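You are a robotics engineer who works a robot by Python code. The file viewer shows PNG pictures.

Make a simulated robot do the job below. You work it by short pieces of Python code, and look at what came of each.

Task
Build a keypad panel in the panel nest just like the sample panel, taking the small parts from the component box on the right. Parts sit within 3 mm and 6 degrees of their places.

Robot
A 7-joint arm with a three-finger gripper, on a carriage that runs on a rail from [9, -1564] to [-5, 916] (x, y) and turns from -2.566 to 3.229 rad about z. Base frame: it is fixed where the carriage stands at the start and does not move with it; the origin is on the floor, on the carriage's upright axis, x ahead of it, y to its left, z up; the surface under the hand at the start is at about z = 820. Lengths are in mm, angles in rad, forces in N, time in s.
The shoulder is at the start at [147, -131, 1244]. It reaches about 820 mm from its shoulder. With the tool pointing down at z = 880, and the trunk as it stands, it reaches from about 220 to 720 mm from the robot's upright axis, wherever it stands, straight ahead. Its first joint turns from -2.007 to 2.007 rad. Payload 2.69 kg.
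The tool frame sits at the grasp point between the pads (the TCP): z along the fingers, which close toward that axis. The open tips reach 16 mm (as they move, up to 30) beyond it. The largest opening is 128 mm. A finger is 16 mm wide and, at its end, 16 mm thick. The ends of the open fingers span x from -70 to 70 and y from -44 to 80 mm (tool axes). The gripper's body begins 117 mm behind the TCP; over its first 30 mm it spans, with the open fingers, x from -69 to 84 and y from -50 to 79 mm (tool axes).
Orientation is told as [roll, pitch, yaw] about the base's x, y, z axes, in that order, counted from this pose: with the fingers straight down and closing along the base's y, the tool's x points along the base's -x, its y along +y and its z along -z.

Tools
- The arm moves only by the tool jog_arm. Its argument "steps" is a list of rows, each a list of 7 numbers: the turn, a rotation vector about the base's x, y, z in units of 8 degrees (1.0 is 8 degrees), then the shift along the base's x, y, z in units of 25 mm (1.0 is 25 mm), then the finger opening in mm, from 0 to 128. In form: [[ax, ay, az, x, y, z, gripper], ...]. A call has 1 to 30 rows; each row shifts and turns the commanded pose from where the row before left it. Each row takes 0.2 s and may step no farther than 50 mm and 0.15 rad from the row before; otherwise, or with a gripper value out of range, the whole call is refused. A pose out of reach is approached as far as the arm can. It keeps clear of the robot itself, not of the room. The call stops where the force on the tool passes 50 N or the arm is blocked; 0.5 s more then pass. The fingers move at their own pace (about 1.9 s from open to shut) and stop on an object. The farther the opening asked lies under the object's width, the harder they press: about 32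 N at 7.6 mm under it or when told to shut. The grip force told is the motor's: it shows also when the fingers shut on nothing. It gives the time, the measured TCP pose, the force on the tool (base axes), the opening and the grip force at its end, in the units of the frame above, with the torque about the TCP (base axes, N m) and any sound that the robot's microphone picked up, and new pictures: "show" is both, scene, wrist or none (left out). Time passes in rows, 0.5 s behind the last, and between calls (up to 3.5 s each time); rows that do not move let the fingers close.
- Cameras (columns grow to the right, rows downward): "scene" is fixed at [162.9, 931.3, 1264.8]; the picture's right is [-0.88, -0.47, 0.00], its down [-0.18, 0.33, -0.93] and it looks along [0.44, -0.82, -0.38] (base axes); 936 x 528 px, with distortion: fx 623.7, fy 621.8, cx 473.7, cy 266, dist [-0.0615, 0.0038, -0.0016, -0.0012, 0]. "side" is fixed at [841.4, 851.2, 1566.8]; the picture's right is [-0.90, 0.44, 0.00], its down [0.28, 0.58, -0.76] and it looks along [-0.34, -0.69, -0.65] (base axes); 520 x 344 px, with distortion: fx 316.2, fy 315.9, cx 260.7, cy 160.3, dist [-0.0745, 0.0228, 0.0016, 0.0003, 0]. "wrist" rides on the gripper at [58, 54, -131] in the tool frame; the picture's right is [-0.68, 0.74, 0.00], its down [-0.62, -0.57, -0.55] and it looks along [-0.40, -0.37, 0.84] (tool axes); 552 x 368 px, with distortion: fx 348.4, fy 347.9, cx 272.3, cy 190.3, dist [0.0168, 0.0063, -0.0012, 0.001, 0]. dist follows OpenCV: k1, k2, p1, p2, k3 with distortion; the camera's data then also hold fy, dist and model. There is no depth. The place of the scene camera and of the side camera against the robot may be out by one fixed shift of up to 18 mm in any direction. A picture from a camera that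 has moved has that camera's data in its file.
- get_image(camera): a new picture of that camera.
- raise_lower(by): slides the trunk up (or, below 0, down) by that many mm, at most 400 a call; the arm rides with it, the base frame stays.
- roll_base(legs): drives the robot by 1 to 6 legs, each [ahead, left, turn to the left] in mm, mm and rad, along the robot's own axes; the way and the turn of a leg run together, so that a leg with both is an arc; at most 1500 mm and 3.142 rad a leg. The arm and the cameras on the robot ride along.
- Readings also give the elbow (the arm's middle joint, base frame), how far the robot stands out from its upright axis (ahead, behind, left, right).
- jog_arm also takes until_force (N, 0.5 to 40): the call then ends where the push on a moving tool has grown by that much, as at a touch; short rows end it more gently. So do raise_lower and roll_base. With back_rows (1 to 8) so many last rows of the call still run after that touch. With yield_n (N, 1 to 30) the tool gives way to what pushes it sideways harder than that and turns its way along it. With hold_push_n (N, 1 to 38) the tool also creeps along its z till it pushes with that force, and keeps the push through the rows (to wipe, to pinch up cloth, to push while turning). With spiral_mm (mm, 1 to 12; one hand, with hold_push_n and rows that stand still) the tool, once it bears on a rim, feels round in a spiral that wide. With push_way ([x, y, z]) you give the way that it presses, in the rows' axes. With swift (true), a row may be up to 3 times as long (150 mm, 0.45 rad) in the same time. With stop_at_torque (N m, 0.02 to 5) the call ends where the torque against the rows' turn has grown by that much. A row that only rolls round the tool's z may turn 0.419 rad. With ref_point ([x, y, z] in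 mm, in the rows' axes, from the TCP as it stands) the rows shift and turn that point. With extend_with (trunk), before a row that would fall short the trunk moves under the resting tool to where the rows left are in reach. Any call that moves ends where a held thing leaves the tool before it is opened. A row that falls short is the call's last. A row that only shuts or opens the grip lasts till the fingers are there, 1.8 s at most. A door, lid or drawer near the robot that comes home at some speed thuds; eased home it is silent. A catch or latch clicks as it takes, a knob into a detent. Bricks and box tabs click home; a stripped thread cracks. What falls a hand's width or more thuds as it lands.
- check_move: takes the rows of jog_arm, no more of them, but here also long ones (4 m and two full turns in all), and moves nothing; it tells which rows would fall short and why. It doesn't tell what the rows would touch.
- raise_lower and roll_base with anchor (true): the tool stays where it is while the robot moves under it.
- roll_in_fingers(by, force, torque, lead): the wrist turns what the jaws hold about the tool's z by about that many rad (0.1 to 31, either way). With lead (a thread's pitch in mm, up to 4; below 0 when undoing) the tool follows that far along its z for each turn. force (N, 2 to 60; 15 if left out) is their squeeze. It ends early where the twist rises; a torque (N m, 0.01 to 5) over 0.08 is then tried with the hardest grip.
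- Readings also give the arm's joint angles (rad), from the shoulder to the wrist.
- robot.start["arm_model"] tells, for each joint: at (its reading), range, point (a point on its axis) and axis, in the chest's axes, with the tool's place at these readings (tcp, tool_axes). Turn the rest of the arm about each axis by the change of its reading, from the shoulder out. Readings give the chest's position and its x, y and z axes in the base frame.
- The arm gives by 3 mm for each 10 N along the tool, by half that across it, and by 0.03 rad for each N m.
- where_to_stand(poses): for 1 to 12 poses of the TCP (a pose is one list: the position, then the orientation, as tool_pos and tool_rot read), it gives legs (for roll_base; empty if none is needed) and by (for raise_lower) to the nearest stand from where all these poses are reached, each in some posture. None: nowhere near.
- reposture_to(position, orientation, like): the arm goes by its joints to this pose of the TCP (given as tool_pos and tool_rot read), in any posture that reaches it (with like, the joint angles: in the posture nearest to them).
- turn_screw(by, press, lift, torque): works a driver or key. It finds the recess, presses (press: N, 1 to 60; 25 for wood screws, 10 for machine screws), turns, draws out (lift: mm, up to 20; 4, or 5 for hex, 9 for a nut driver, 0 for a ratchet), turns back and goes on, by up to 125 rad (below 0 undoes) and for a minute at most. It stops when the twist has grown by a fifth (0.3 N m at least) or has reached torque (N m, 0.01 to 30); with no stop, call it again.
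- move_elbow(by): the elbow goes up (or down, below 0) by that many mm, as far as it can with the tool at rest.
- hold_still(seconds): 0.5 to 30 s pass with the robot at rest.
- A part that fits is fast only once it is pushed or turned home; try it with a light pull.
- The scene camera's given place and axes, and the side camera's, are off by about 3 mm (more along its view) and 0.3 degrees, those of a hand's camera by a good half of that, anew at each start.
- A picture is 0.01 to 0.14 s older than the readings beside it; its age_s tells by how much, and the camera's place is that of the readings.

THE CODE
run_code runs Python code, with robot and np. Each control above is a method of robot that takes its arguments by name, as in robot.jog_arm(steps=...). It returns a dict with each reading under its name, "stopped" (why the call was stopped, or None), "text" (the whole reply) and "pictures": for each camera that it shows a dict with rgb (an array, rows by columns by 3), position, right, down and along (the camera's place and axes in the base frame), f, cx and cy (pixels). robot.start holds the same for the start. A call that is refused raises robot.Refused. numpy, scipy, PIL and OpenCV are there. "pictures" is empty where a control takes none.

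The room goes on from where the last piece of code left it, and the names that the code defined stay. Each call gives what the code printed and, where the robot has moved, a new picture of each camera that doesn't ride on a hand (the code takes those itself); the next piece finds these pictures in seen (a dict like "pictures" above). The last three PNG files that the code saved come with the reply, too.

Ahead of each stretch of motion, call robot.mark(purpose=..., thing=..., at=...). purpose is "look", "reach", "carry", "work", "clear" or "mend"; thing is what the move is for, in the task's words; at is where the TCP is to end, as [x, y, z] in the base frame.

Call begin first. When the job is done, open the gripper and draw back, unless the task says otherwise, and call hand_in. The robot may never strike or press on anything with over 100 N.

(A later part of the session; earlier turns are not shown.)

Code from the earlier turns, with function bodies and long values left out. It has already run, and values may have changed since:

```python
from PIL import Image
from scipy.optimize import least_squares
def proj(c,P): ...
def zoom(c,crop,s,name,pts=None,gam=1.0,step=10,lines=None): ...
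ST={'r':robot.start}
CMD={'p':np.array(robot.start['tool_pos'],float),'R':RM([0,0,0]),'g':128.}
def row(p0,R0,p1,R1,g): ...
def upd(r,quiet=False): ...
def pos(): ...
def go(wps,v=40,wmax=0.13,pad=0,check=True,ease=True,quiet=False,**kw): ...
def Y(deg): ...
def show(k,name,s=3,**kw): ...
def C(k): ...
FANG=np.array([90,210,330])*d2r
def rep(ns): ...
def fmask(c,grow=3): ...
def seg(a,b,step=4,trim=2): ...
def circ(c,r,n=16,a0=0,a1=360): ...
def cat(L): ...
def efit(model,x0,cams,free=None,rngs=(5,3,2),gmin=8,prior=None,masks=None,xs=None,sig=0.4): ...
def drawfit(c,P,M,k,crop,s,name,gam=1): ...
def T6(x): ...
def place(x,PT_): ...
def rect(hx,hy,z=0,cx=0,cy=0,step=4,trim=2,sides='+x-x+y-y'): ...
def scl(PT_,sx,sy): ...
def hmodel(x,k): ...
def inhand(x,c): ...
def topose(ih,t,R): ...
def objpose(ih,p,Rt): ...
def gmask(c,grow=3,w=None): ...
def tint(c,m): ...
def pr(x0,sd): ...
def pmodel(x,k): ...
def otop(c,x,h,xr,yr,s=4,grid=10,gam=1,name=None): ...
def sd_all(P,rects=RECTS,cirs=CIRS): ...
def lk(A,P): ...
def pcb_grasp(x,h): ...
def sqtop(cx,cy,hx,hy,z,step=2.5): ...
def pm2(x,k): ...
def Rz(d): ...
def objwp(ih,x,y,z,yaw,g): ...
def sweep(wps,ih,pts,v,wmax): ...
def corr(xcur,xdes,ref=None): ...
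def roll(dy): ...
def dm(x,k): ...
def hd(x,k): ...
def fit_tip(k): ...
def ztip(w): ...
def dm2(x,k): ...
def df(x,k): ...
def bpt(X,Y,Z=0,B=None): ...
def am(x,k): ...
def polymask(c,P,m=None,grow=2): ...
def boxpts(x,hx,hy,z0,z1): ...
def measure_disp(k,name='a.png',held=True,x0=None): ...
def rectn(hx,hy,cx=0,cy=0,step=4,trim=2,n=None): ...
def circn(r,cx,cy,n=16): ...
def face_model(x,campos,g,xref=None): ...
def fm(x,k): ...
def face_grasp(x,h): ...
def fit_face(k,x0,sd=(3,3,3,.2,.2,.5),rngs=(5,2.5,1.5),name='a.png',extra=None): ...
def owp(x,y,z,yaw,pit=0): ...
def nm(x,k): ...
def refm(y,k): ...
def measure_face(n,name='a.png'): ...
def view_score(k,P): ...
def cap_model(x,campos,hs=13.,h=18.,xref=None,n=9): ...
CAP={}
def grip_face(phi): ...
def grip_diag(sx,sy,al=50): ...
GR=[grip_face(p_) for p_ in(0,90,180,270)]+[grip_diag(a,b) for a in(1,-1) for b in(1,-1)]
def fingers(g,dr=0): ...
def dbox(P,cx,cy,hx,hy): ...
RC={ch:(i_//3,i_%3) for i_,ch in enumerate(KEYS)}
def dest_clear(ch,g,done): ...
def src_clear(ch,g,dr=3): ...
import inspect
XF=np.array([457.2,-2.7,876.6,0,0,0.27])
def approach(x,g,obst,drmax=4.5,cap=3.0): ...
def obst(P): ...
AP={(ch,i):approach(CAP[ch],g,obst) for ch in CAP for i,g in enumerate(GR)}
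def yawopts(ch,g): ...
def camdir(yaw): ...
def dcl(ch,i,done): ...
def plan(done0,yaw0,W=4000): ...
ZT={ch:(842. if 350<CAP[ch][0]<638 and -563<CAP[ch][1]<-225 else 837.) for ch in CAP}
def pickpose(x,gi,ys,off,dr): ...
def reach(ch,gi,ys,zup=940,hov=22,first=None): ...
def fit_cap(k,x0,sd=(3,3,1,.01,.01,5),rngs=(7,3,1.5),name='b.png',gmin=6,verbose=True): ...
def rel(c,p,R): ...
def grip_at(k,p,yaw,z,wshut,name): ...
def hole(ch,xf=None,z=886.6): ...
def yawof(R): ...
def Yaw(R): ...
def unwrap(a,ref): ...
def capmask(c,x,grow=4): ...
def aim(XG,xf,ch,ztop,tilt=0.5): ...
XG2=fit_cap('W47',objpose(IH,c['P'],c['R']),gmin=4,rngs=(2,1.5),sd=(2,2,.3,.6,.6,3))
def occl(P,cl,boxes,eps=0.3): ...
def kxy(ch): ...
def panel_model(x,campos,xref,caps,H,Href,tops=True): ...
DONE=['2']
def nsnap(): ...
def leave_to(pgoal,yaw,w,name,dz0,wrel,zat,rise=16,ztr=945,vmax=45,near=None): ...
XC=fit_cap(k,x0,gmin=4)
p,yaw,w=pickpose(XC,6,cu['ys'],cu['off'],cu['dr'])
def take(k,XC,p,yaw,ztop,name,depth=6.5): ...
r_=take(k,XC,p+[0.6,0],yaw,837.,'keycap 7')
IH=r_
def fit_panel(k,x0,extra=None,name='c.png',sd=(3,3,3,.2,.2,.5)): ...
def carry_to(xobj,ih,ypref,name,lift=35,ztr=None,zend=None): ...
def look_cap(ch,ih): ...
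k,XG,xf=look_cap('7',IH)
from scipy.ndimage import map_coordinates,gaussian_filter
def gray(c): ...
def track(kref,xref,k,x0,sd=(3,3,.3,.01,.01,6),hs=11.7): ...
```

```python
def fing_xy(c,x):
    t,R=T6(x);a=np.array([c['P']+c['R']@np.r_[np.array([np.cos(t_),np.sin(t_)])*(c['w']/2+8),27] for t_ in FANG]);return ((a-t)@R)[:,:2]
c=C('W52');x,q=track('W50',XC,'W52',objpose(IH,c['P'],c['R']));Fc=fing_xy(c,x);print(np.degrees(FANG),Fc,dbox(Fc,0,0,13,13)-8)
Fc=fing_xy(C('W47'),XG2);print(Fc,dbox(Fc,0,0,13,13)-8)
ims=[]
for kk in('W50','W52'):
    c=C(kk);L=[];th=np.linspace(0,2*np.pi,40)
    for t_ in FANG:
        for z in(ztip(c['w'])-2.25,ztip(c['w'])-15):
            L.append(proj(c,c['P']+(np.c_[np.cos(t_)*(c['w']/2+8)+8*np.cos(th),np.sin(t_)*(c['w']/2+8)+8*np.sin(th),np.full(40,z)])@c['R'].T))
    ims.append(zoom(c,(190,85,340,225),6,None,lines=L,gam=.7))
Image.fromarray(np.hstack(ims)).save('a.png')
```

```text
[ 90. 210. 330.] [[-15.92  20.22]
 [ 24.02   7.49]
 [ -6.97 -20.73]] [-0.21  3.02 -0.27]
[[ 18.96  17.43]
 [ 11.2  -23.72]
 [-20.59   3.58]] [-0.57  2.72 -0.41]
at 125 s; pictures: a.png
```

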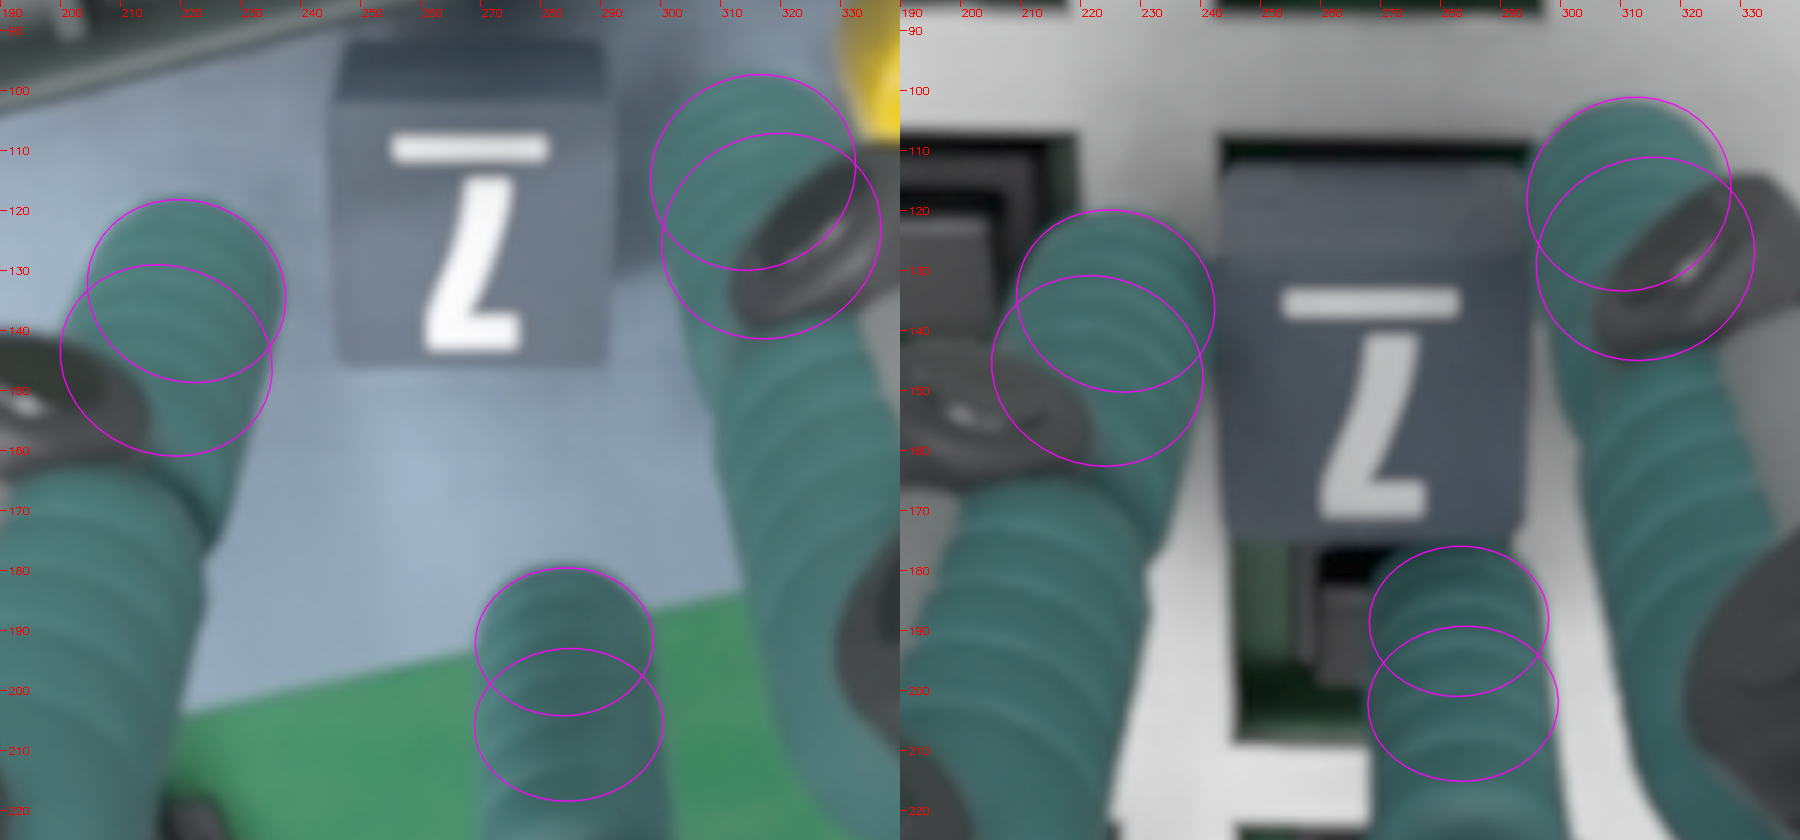

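```python
def cap_now(k,ch,ih,kref,xref,name='c.png'):
    c=C(k);x0=objpose(ih,c['P'],c['R']);xg,q=track(kref,xref,k,x0,sd=(3,3,.5,.01,.01,6))
    xf=fit_panel(k,XF,extra=capmask(c,xg),name=None)
    t,R=T6(xg);h=hole(ch,xf);print('in hand',inhand(xg,c)[0],'match %.3f'%q,'foot-hole',(t+R@[0,0,-18]-h[:3])[:2],'top over face %.1f'%(xg[2]-xf[2]),'tilt/yaw',xg[3:6]-xf[3:6])
    Fc=fing_xy(c,xg);cl=[(o,round(float(dbox(Fc,-38*(RC[o][0]-RC[ch][0]),-40*(RC[o][1]-RC[ch][1]),13,13).min()-8),1)) for o in DONE if o!=ch]
    print('finger gaps',dbox(Fc,0,0,13,13)-8,'finger room',[v for v in cl if v[1]<6])
    if name:
        P=np.vstack([panel_model(xf,c['position'],xf,DONE,10.2,10.2)[0],cap_model(xg,c['position'])[0]]);drawfit(c,P,None,k,(90,20,450,290),4,name,gam=.8)
    return xg,xf
def press_cap(ch,xg,xf,over=5.5,force=16):
    p1,R1=aim(xg,xf,ch,896.5,tilt=1.0);pe=p1-[0,0,896.5-886.8+over]
    robot.mark(purpose='work',thing='keycap '+ch,at=(p1-ST['off']-[0,0,9.7]).tolist())
    rows=[row(CMD['p'],CMD['R'],p1,R1,CMD['g'])];n=int(np.ceil((p1[2]-pe[2])/2.8));dz=(p1[2]-pe[2])/n
    rows+=[[0,0,0,0,0,-dz/25,CMD['g']]]*n
    r=upd(robot.jog_arm(steps=rows,until_force=force));CMD['p'],CMD['R']=pe,R1
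    if r['stopped']: CMD['p']=np.r_[pe[:2],pos()[2]+ST['off'][2]-max(r['force'][2],0)/2.2]
    return r
XG,xf=cap_now('W52','7',IH,'W50',XC,name=None)
r=press_cap('7',XG,xf);k=nsnap();XG2,xf2=cap_now(k,'7',IH,'W50',XC)
```

```text
face [457.98  -3.16 876.75   0.14  -0.03   0.34] [0.05 0.04 0.07 0.03 0.06 0.03] 0.24 310
in hand [ 1.76 -1.53 24.03] match 0.993 foot-hole [-0.19 -0.2 ] top over face 23.7 tilt/yaw [-0.26  0.7   1.18]
finger gaps [-0.17  2.92 -0.27] finger room []
t 126.5 pos [439.1, -17.5, 911.4] rpy [-0.06 -0.34 42.63] F [-1.3, -1.1, 12.7] T [-0.07, 0.06, 0.02] w 32.4 gf 32.2 stop None
   > joints allow a turn about the tool's z of: [3.142, -2.967]
   > heard: snap
face [457.82  -2.65 876.9   -0.02  -0.01   0.29] [0.04 0.03 0.06 0.03 0.05 0.02] 0.17 290
in hand [ 1.75 -1.53 24.03] match 0.993 foot-hole [-0.11  0.2 ] top over face 10.4 tilt/yaw [ 0.03 -0.1   0.02]
finger gaps [-0.18  2.93 -0.27] finger room []
at 127 s; pictures: scene, side, c.png
```

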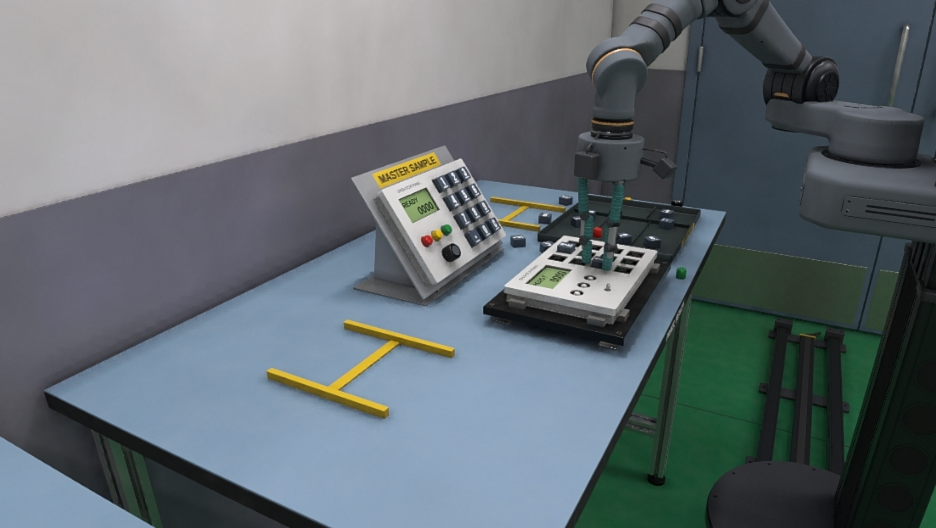

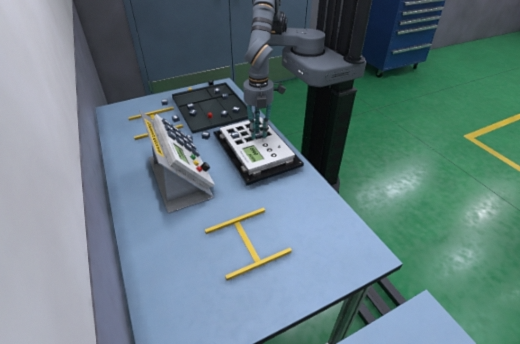

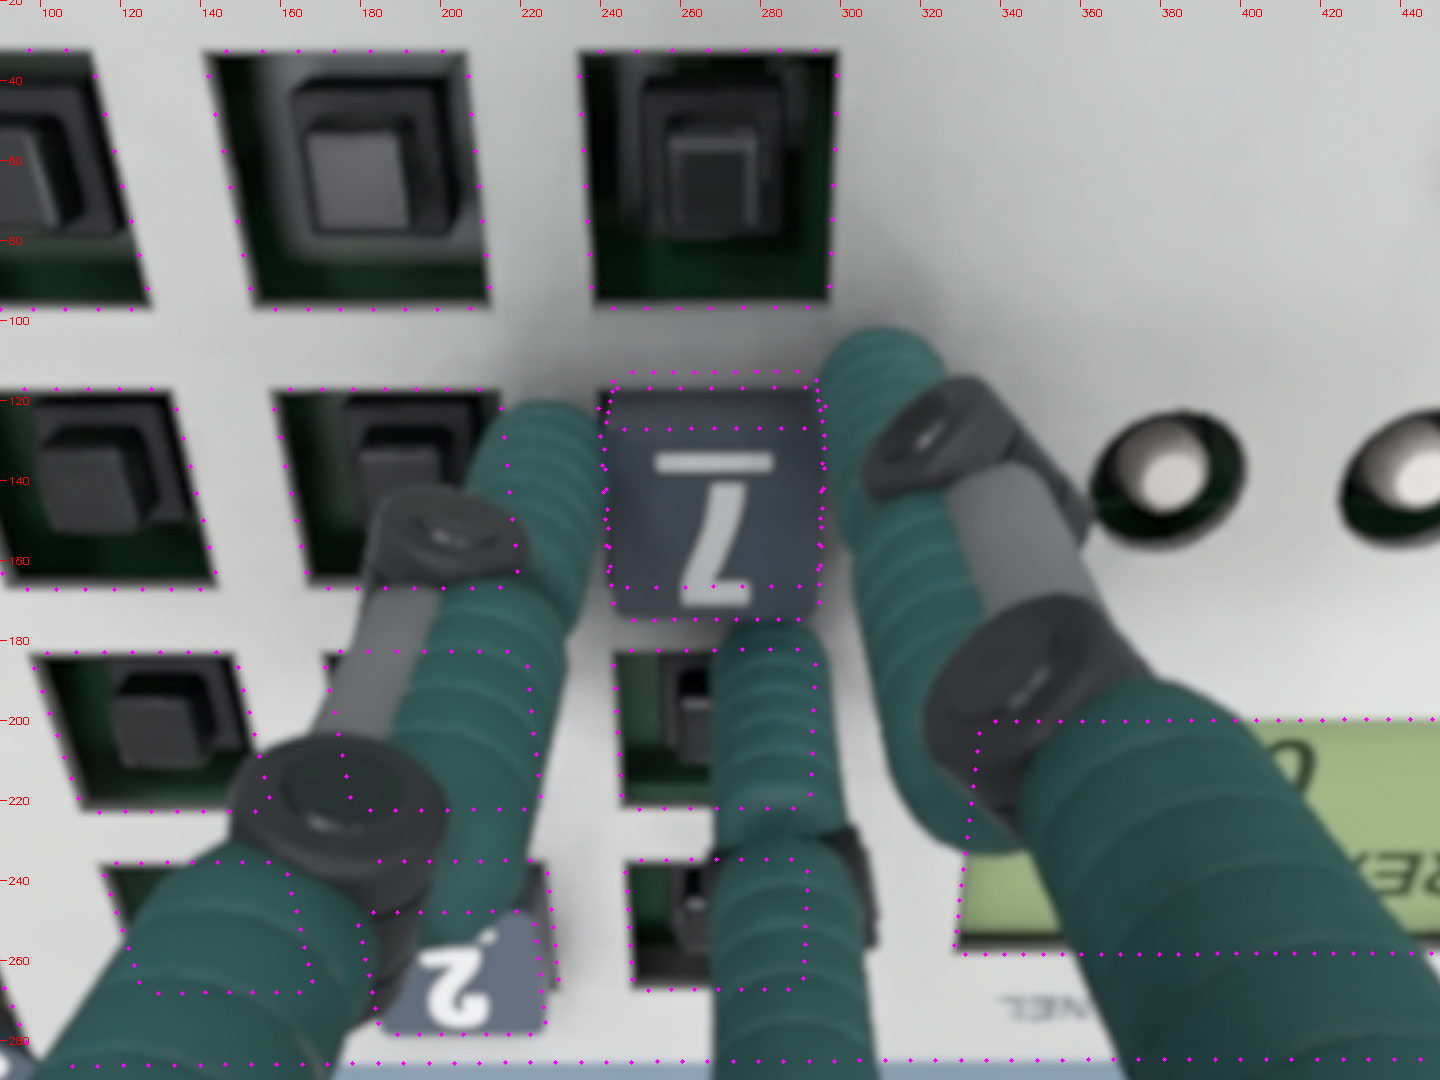

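```python
DONE=['2','7']
def plan(done0,yaw0,W=4000,wc=2.0):
    beam={(frozenset(done0),round(yaw0)):(0,[],yaw0)}
    OP={(ch,i):[(ys,yp) for ys,yp in yawopts(ch,g) if not(ch=='3' and -40<(camdir(ys)+180)%360-180<130) and not(ch in '2C' and -50<(camdir(ys)+180)%360-180<70)] for ch in CAP for i,g in enumerate(GR)}
    for step in range(12-len(done0)):
        nx={}
        for (done,_),(cost,seq,yl) in beam.items():
            for ch in CAP:
                if ch in done: continue
                for i,g in enumerate(GR):
                    dc=dcl(ch,i,done);sc=AP[ch,i][0];off=np.hypot(*AP[ch,i][2])
                    if dc<0.5 or sc<1.2 or(off>1.2 and dc<3): continue
                    for ys,yp in OP[ch,i]:
                        c_=cost+max(abs(ys-yl),50)/50+max(0,3-dc)*wc+max(0,3-sc)*0.7+(abs(yp-ys)>181)*0.5
                        key=(done|{ch},round(yp))
                        if key not in nx or nx[key][0]>c_: nx[key]=(c_,seq+[(ch,i,round(float(ys),1),round(float(yp),1),round(float(dc),1),round(float(sc),1))],yp)
        beam=dict(sorted(nx.items(),key=lambda kv:kv[1][0])[:W])
    return min(beam.values(),key=lambda v:v[0])
P_=plan(DONE,42.6,W=50000);print(P_[0]);PLAN=P_[1]
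for s in PLAN: print(s,GR[s[1]]['kind'],round(camdir(s[2])),round(camdir(s[3])))
```

```text
42.35300547972101
('5', 2, -49.9, -29.7, 4.7, 4.4) face180 88 108
('8', 4, -91.2, -42.1, 1.1, 4.3) diag+1+1 47 96
('0', 2, -85.8, 90.3, 2.4, 4.4) face180 52 -132
('6', 3, 39.7, -59.7, 3.6, 4.4) face270 178 78
('9', 4, -47.7, 77.9, 0.8, 4.3) diag+1+1 90 -144
('4', 7, 37.7, 137.9, 0.8, 4.3) diag-1-1 176 -84
('C', 4, 93.3, -42.1, 0.8, 4.3) diag+1+1 -129 96
('.', 5, -88.6, 102.6, 0.8, 4.3) diag+1-1 49 -119
('3', 6, 86.2, 42.6, 0.8, 4.3) diag-1+1 -136 -179
('1', 7, 2.9, 137.9, 0.8, 4.3) diag-1-1 141 -84
at 127 s; pictures: none, as the robot has not moved
```

```python
def next_cap(wrel):
    global XC,KREF,CH,YP
    CH,gi,ys,YP,_,_=PLAN[0]
    p,yaw,w,zh=reach(CH,gi,ys)
    dz=max(ST['r']['force'][2],0)/2.25-0.4
    leave_to(np.r_[p,zh]+ST['off'],yaw,w,'keycap '+CH,dz,wrel,zh-28.5)
    KREF=nsnap();show(KREF,'a.png',2.2);x0=CAP[CH].copy();x0[2]=ZT[CH];XC=fit_cap(KREF,x0,gmin=4,sd=(3,3,.8,.01,.01,5));print('moved',XC-x0)
def take_cap(depth=6.3,dxy=(0,0)):
    global IH,XG,xf
    cu=ST['cur'];p,yaw,w=pickpose(XC,cu['gi'],cu['ys'],cu['off'],cu['dr']);name='keycap '+CH
    r=grip_at(KREF,p+dxy,yaw,XC[2]-depth+30.2,20,name);assert not r['stopped'] and 28<r['width']<36,'grip?'
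    ST['held']=name;k2=nsnap();c=C(k2)
    x0=XC.copy();x0[:2]=c['P'][:2]-Rz(XC[5])[:2,:2]@GR[cu['gi']]['c'];x0[2]=c['P'][2]-30.2+depth;x0[3:5]=0
    xg,q=track(KREF,XC,k2,x0,sd=(3,3,.6,.01,.01,8));IH=inhand(xg,c);print('in hand',IH[0],'match %.3f'%q,'turned %.1f'%(xg[5]-XC[5]),'gaps',dbox(fing_xy(c,xg),0,0,13,13)-8)
    assert q>0.9
    PLAN.pop(0)
    carry_to(hole(CH,z=900),IH,YP,name)
    k=nsnap();c=C(k);XG,xf=cap_now(k,CH,IH,KREF,XC);ST['off']=CMD['p']-(c['P']-(xf[:3]-XF[:3]));print('off',ST['off'])
def seat_cap(**kw):
    r=press_cap(CH,XG,xf,**kw);k=nsnap();xg,x2=cap_now(k,CH,IH,KREF,XC)
    ok='snap' in r['text'] and xg[2]-x2[2]<11.5
    if ok: DONE.append(CH)
    return ok
next_cap(38)
```

```text
t 127.6 pos [440.7, -17.1, 909.9] rpy [-0.23 -0.34 42.63] F [0.0, 0.2, -1.0] T [-0.01, 0.03, -0.01] w 37.9 gf 0.2 stop None
   > mean force: [-0.48, -0.33, 0.4]
   > joints allow a turn about the tool's z of: [3.142, -2.967]
t 131.3 pos [686.3, -519.2, 891.5] rpy [  0.     0.29 -49.9 ] F [0.1, 0.3, -0.8] T [-0.04, 0.0, -0.01] w 41.0 gf 0.0 stop None
   > joints allow a turn about the tool's z of: [2.793, -3.142]
    err [ 0.08 -0.85  2.41] [ 0.22  0.18 -0.05] q [0.63, -0.379, 1.225, 0.686, -0.421, 1.468, 0.195] chest z 1152.8
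cap [ 684.98 -518.69  837.34   -0.      0.    -19.84] sd [0.07 0.21 0.52 0.01 0.01 0.4 ] med 0.14 n 51
moved [ 2.32 -0.4   0.34 -0.    0.    0.01]
at 131 s; pictures: scene, side, a.png, b.png
```

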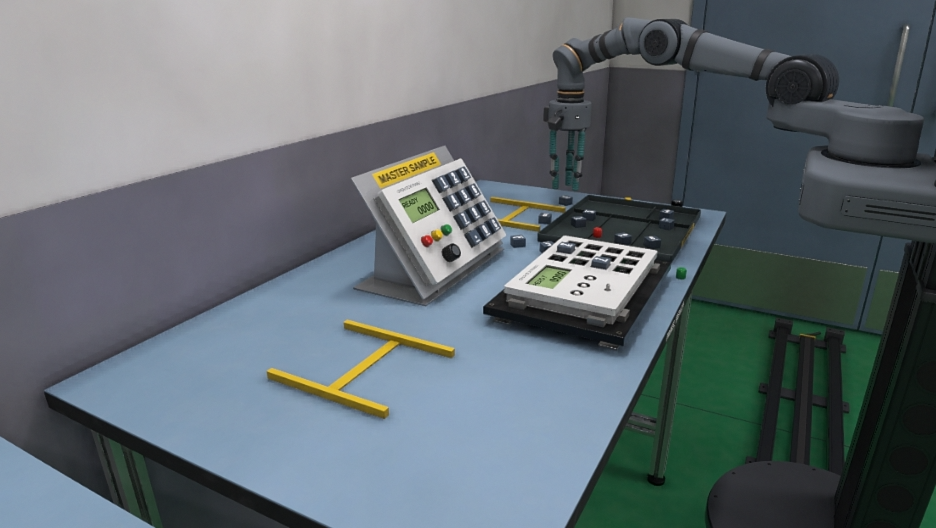

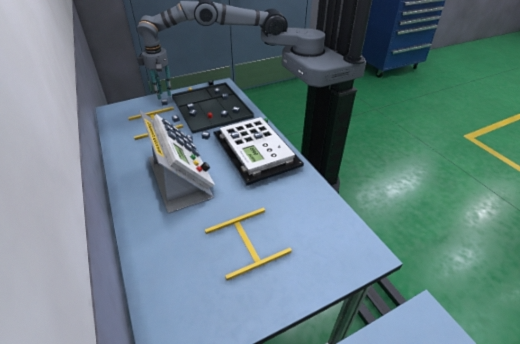

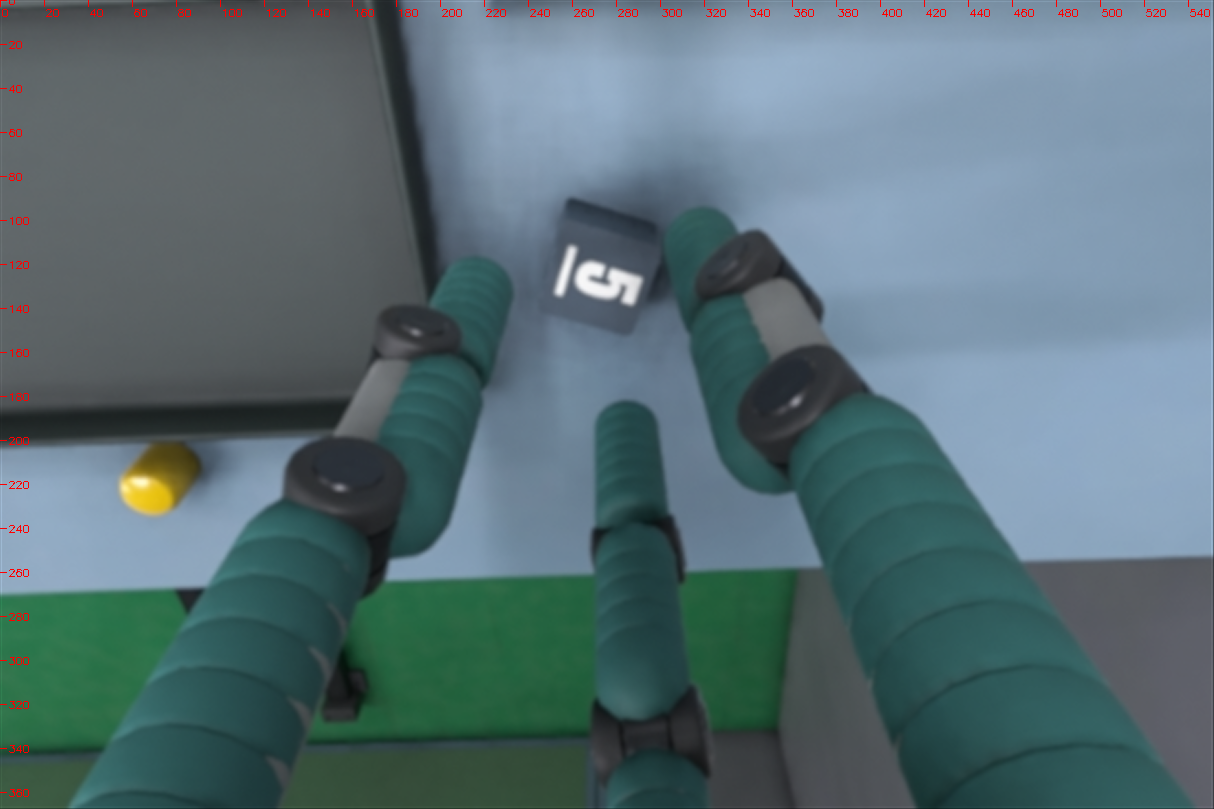

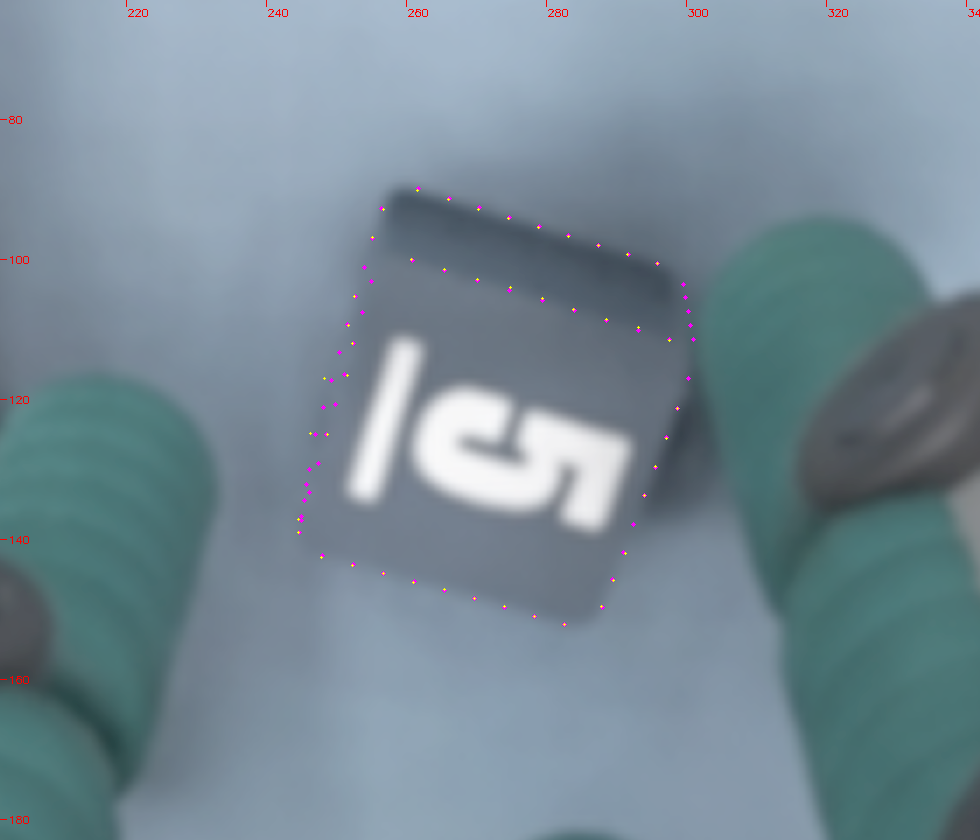

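```python
take_cap()
```

```text
t 132.9 pos [688.0, -518.1, 856.7] rpy [ -0.06   0.23 -49.85] F [-0.3, 0.5, -0.3] T [0.01, 0.0, -0.03] w 41.0 gf 0.2 stop None
   > joints allow a turn about the tool's z of: [2.793, -3.142]
    err [-0.18  1.03 -1.43] [ 0.35  0.46 -0.05] q [0.616, -0.363, 1.302, 0.658, -0.398, 1.4, 0.218] chest z 1152.7
t 134.1 pos [687.9, -518.1, 856.9] rpy [ -0.23  -0.23 -49.68] F [0.1, -0.5, 0.4] T [0.02, -0.02, 0.01] w 30.0 gf 29.2 stop None
   > mean force: [-0.24, 0.03, 0.02]
   > joints allow a turn about the tool's z of: [2.793, -3.142]
in hand [ 1.46 -1.77 22.62] match 0.987 turned 4.0 gaps [-0.98 -0.97 -0.26]
t 137.5 pos [480.5, -56.3, 923.0] rpy [  0.23   0.4  -33.8 ] F [0.4, -0.3, 0.0] T [-0.01, 0.04, -0.02] w 30.9 gf 30.9 stop None
   > joints allow a turn about the tool's z of: [1.92, -4.189]
    err [1.1  2.   0.49] [ 0.41  0.21 -0.15] q [0.668, -1.52, 0.862, 1.337, -0.291, 1.101, 1.14] chest z 1152.8
face [458.13  -2.08 876.79   0.21   0.08   0.29] [0.05 0.04 0.1  0.1  0.08 0.03] 0.22 237
in hand [ 1.93 -1.69 22.07] match 0.979 foot-hole [0.31 2.8 ] top over face 24.9 tilt/yaw [0.43 0.23 0.82]
finger gaps [-0.86 -0.01 -0.2 ] finger room [('2', 3.1)]
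off [-0.13 -1.07 -1.05]
at 138 s; pictures: scene, side, c.png
```

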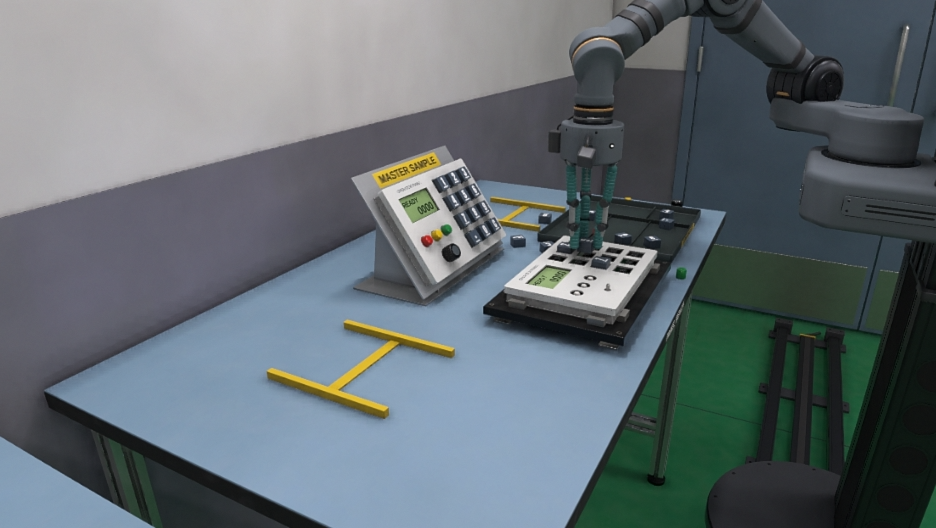

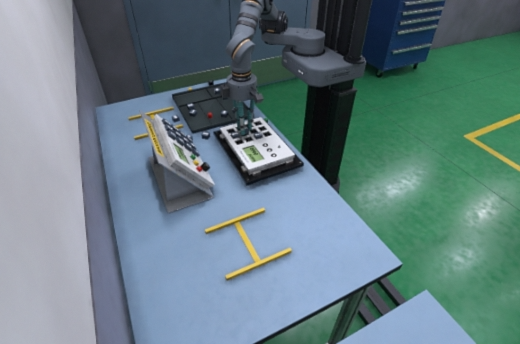

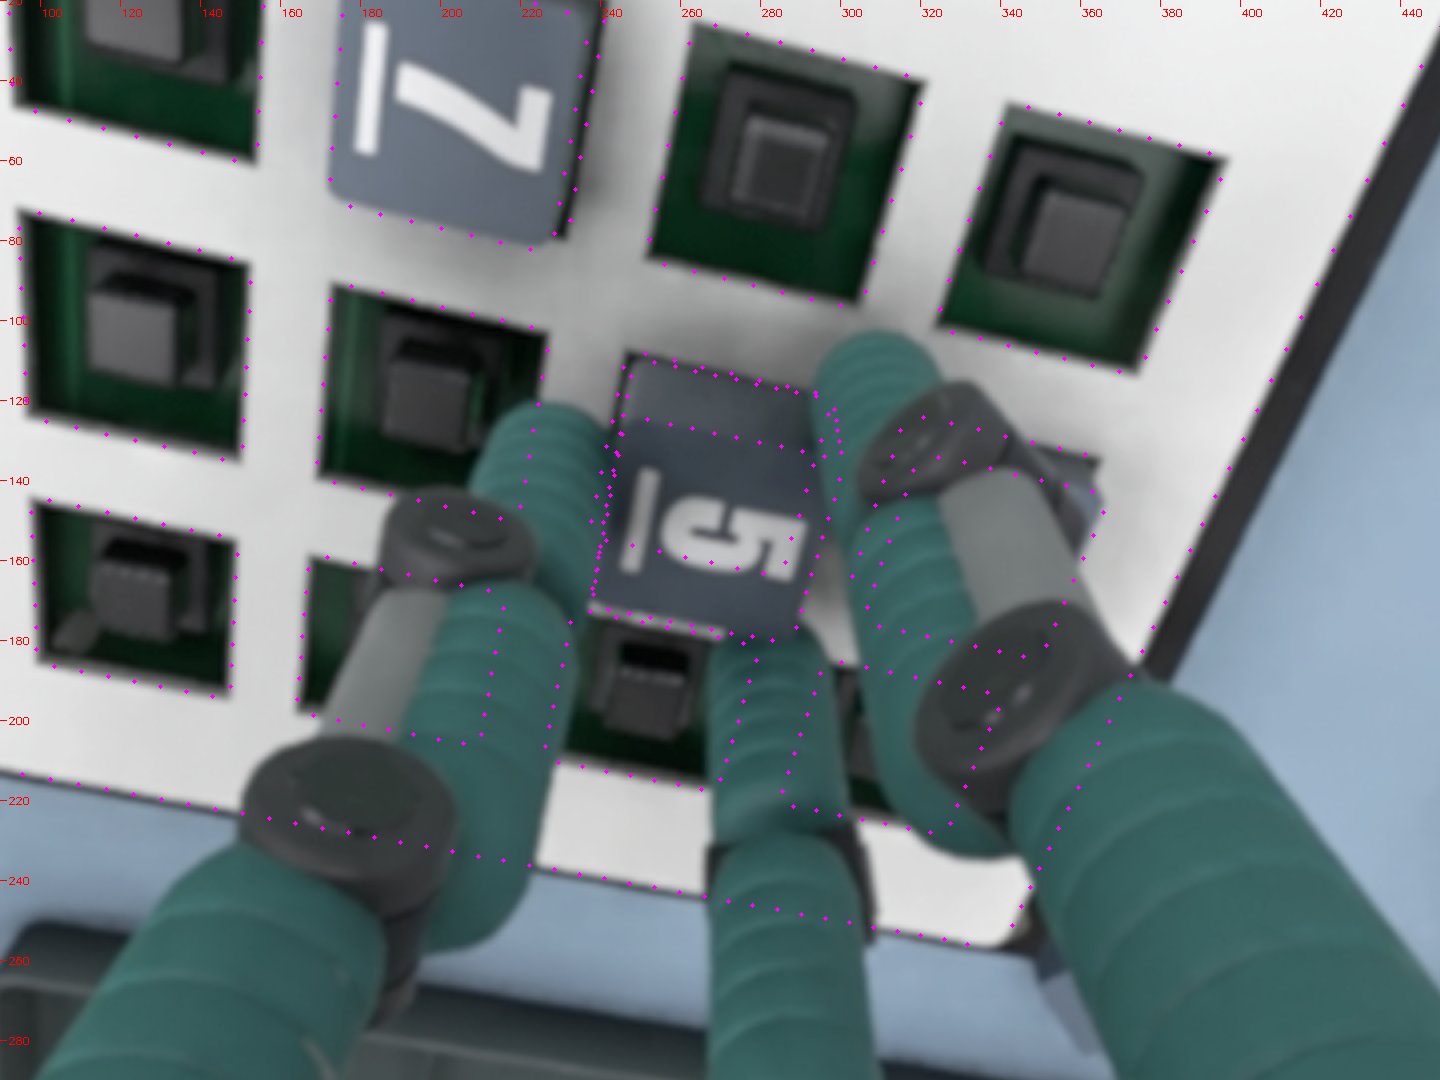

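```python
ok=seat_cap();print(ok)
if ok: next_cap(36)
```

```text
t 139.2 pos [480.1, -60.2, 907.6] rpy [ -0.17  -0.17 -34.66] F [0.4, -0.7, 11.8] T [-0.01, 0.09, 0.0] w 30.9 gf 30.1 stop None
   > joints allow a turn about the tool's z of: [1.92, -4.189]
   > heard: snap
face [458.11  -2.2  876.56   0.02   0.07   0.23] [0.05 0.03 0.08 0.07 0.06 0.03] 0.15 243
in hand [ 1.92 -1.68 22.05] match 0.980 foot-hole [-0.35 -1.  ] top over face 9.0 tilt/yaw [ 0.01 -0.14  0.13]
finger gaps [-0.87 -0.01 -0.18] finger room [('2', 3.1)]
True
t 140.3 pos [481.0, -61.5, 907.9] rpy [ -0.4   -0.69 -34.55] F [0.0, -0.5, -0.9] T [-0.02, 0.0, -0.01] w 35.4 gf 0.0 stop None
   > mean force: [-0.25, 0.1, 0.6]
   > joints allow a turn about the tool's z of: [1.92, -4.189]
t 142.7 pos [416.5, -299.4, 893.4] rpy [  0.     0.29 -91.44] F [0.6, -0.1, -0.2] T [0.0, -0.05, 0.01] w 40.9 gf 0.1 stop None
   > joints allow a turn about the tool's z of: [1.222, -4.887]
    err [0.01 0.84 0.25] [ 0.29 -0.01 -0.23] q [1.419, -1.852, 0.7, 1.876, -0.159, 0.653, 1.852] chest z 1154.5
cap [ 413.98 -297.78  841.81   -0.     -0.    -48.78] sd [0.15 0.14 0.47 0.01 0.01 0.32] med 0.11 n 55
moved [-0.01  0.81 -0.19 -0.   -0.    0.09]
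at 143 s; pictures: scene, side, c.png, a.png, b.png
```

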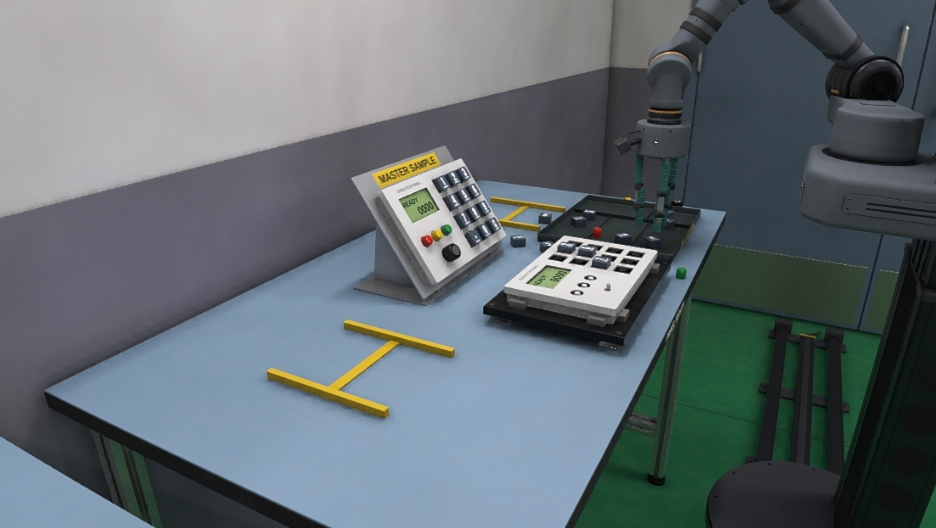

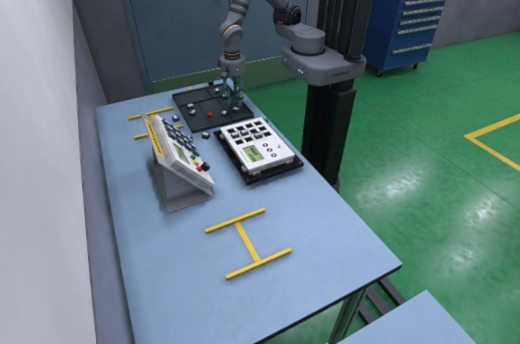

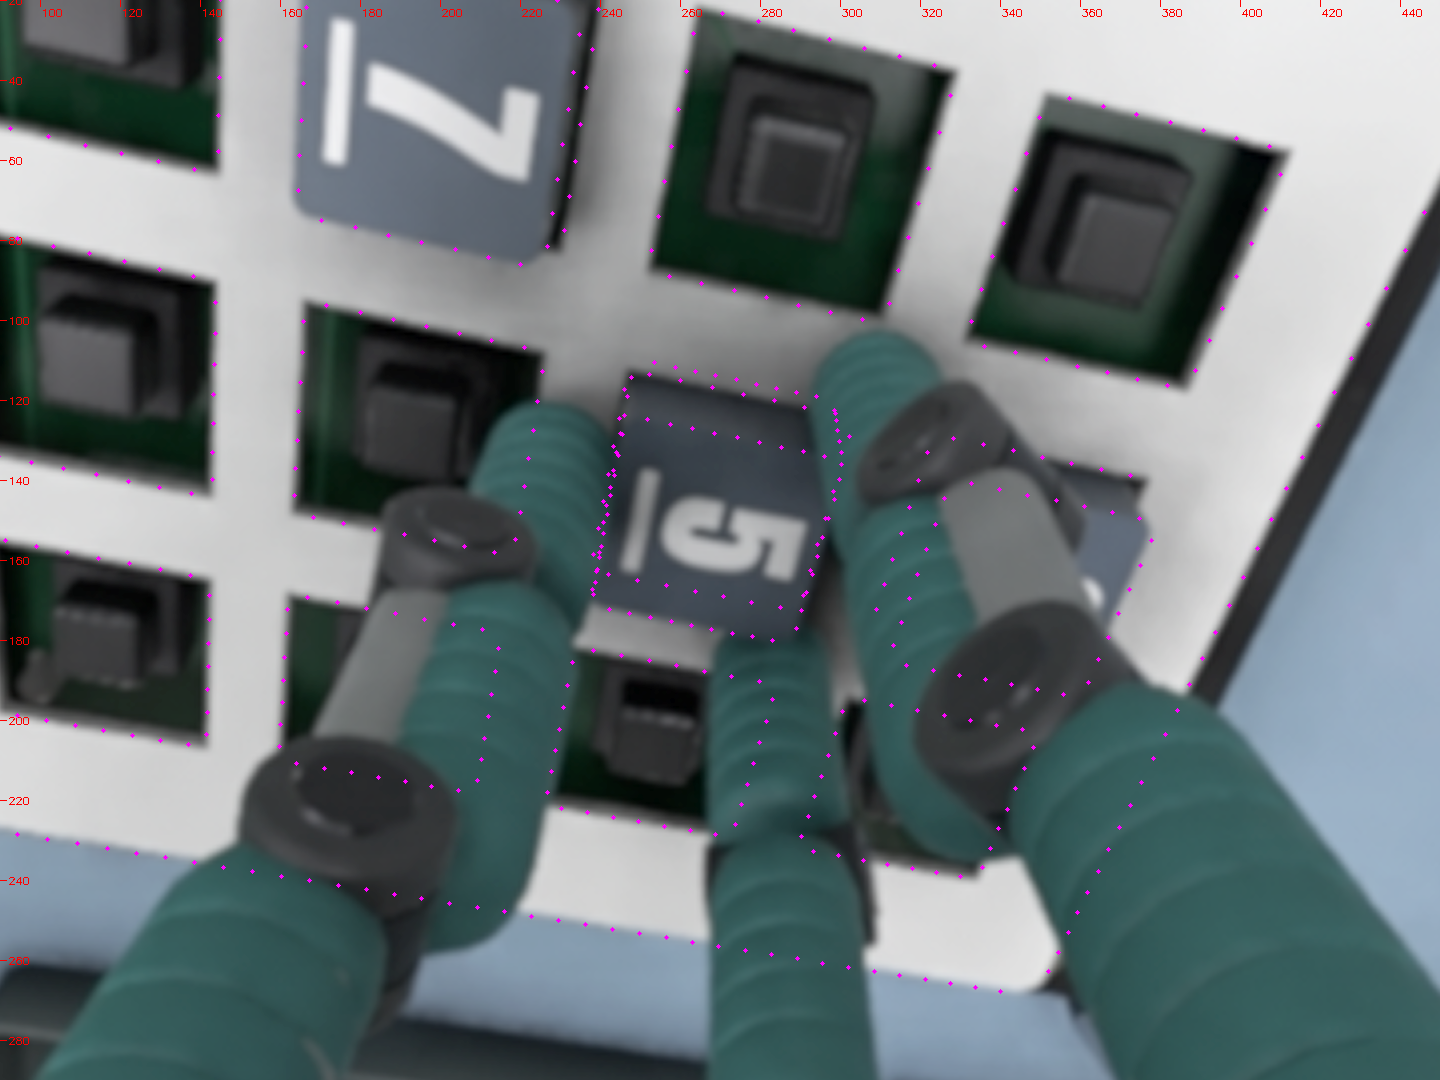

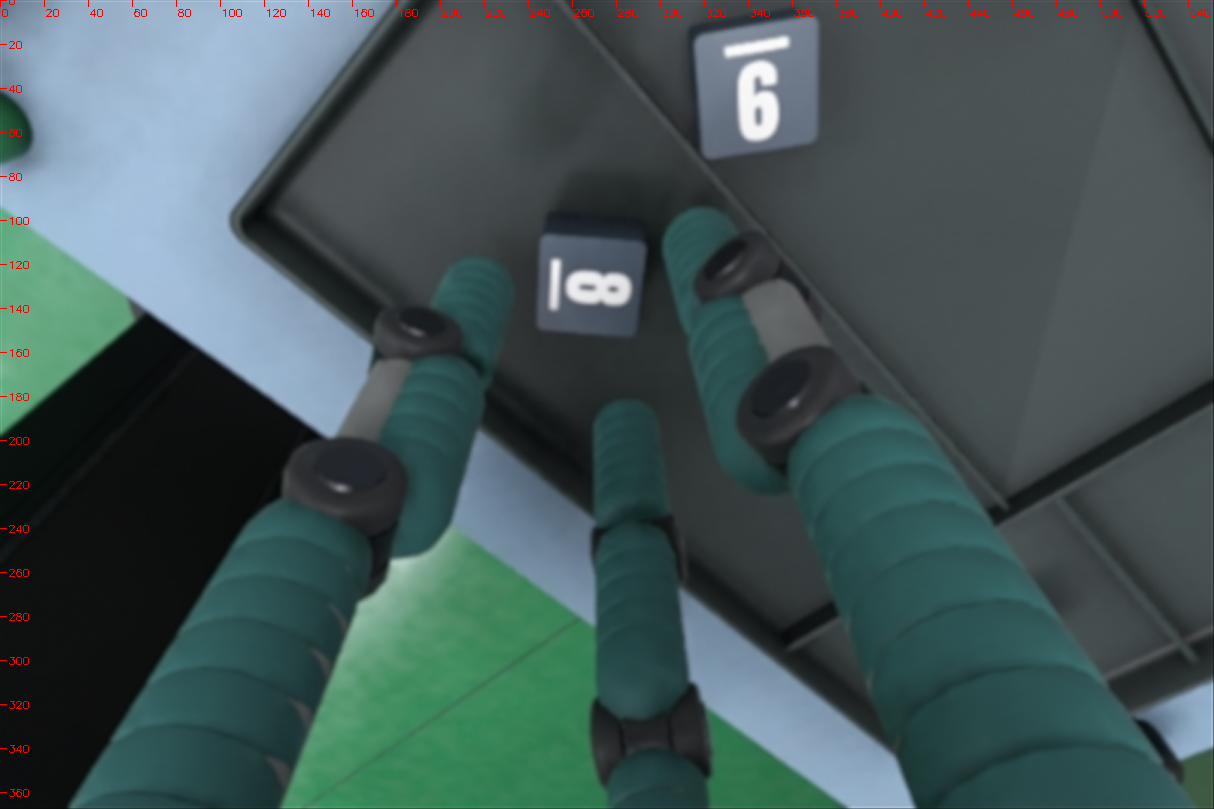

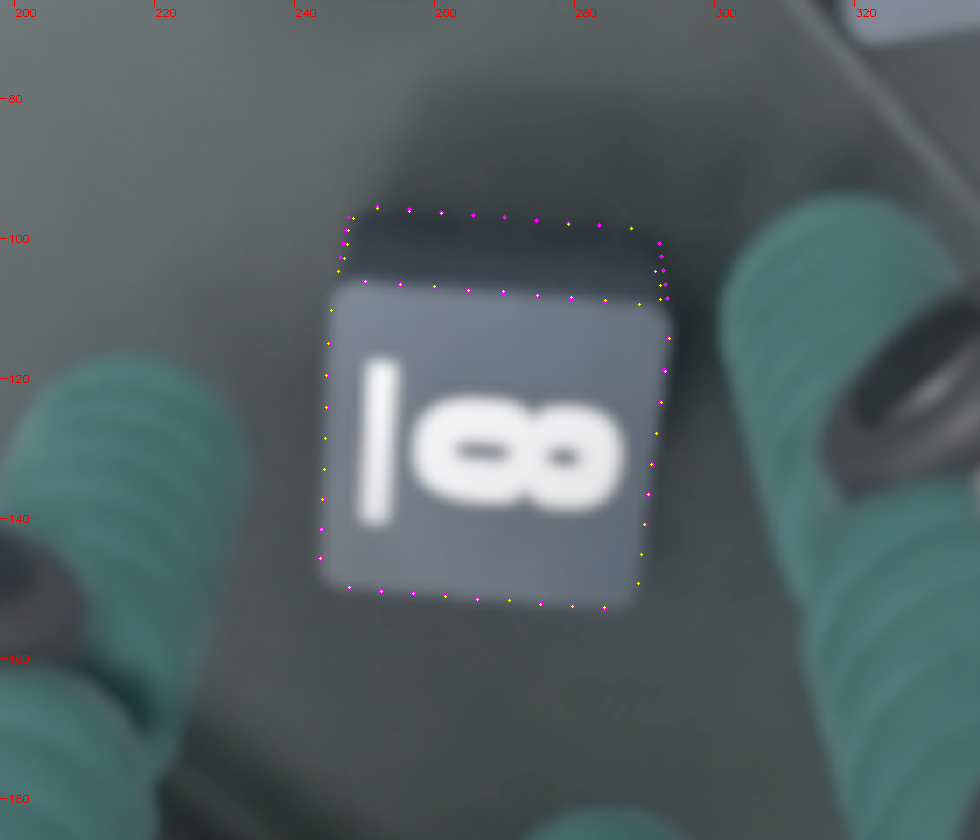

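```python
src=inspect.getsource(take_cap).replace("sd=(3,3,.6,.01,.01,8)","sd=(3,3,1.5,.01,.01,8)");exec(src)
take_cap(depth=5.8)
```

```text
t 144.3 pos [416.6, -296.4, 865.9] rpy [  0.06  -0.17 -90.81] F [0.0, -0.6, 0.9] T [0.0, -0.01, -0.05] w 40.9 gf 0.1 stop None
   > joints allow a turn about the tool's z of: [1.222, -4.887]
    err [-0.07  2.43  0.01] [ 0.17 -0.07  0.07] q [1.422, -1.869, 0.778, 1.874, -0.154, 0.565, 1.895] chest z 1155.3
t 145.2 pos [416.6, -296.3, 865.8] rpy [  0.06  -0.17 -90.81] F [0.7, -0.2, 0.1] T [0.02, 0.01, 0.0] w 30.5 gf 31.7 stop None
   > mean force: [0.18, -0.08, 0.07]
   > joints allow a turn about the tool's z of: [1.222, -4.887]
in hand [ 0.41 -2.53 24.12] match 0.986 turned 2.3 gaps [-0.59 -0.15 -0.54]
t 147.4 pos [439.2, -58.0, 922.4] rpy [  0.17   0.4  -44.  ] F [0.5, 0.5, -0.5] T [0.0, 0.0, -0.01] w 30.5 gf 31.7 stop None
   > joints allow a turn about the tool's z of: [1.745, -4.363]
    err [-1.09  1.69 -0.67] [0.4  0.17 0.01] q [0.749, -1.669, 0.817, 1.449, -0.265, 1.019, 1.41] chest z 1154.9
face [457.47  -1.9  875.67   0.03  -0.17   0.19] [0.05 0.03 0.08 0.08 0.07 0.03] 0.13 223
in hand [ 0.42 -2.43 24.06] match 0.984 foot-hole [-2.   -0.11] top over face 22.8 tilt/yaw [0.44 0.61 0.68]
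finger gaps [-0.69  0.03 -0.55] finger room [('7', 2.6), ('5', 0.2)]
off [ 1.68 -0.56 -0.37]
at 147 s; pictures: scene, side, c.png
```

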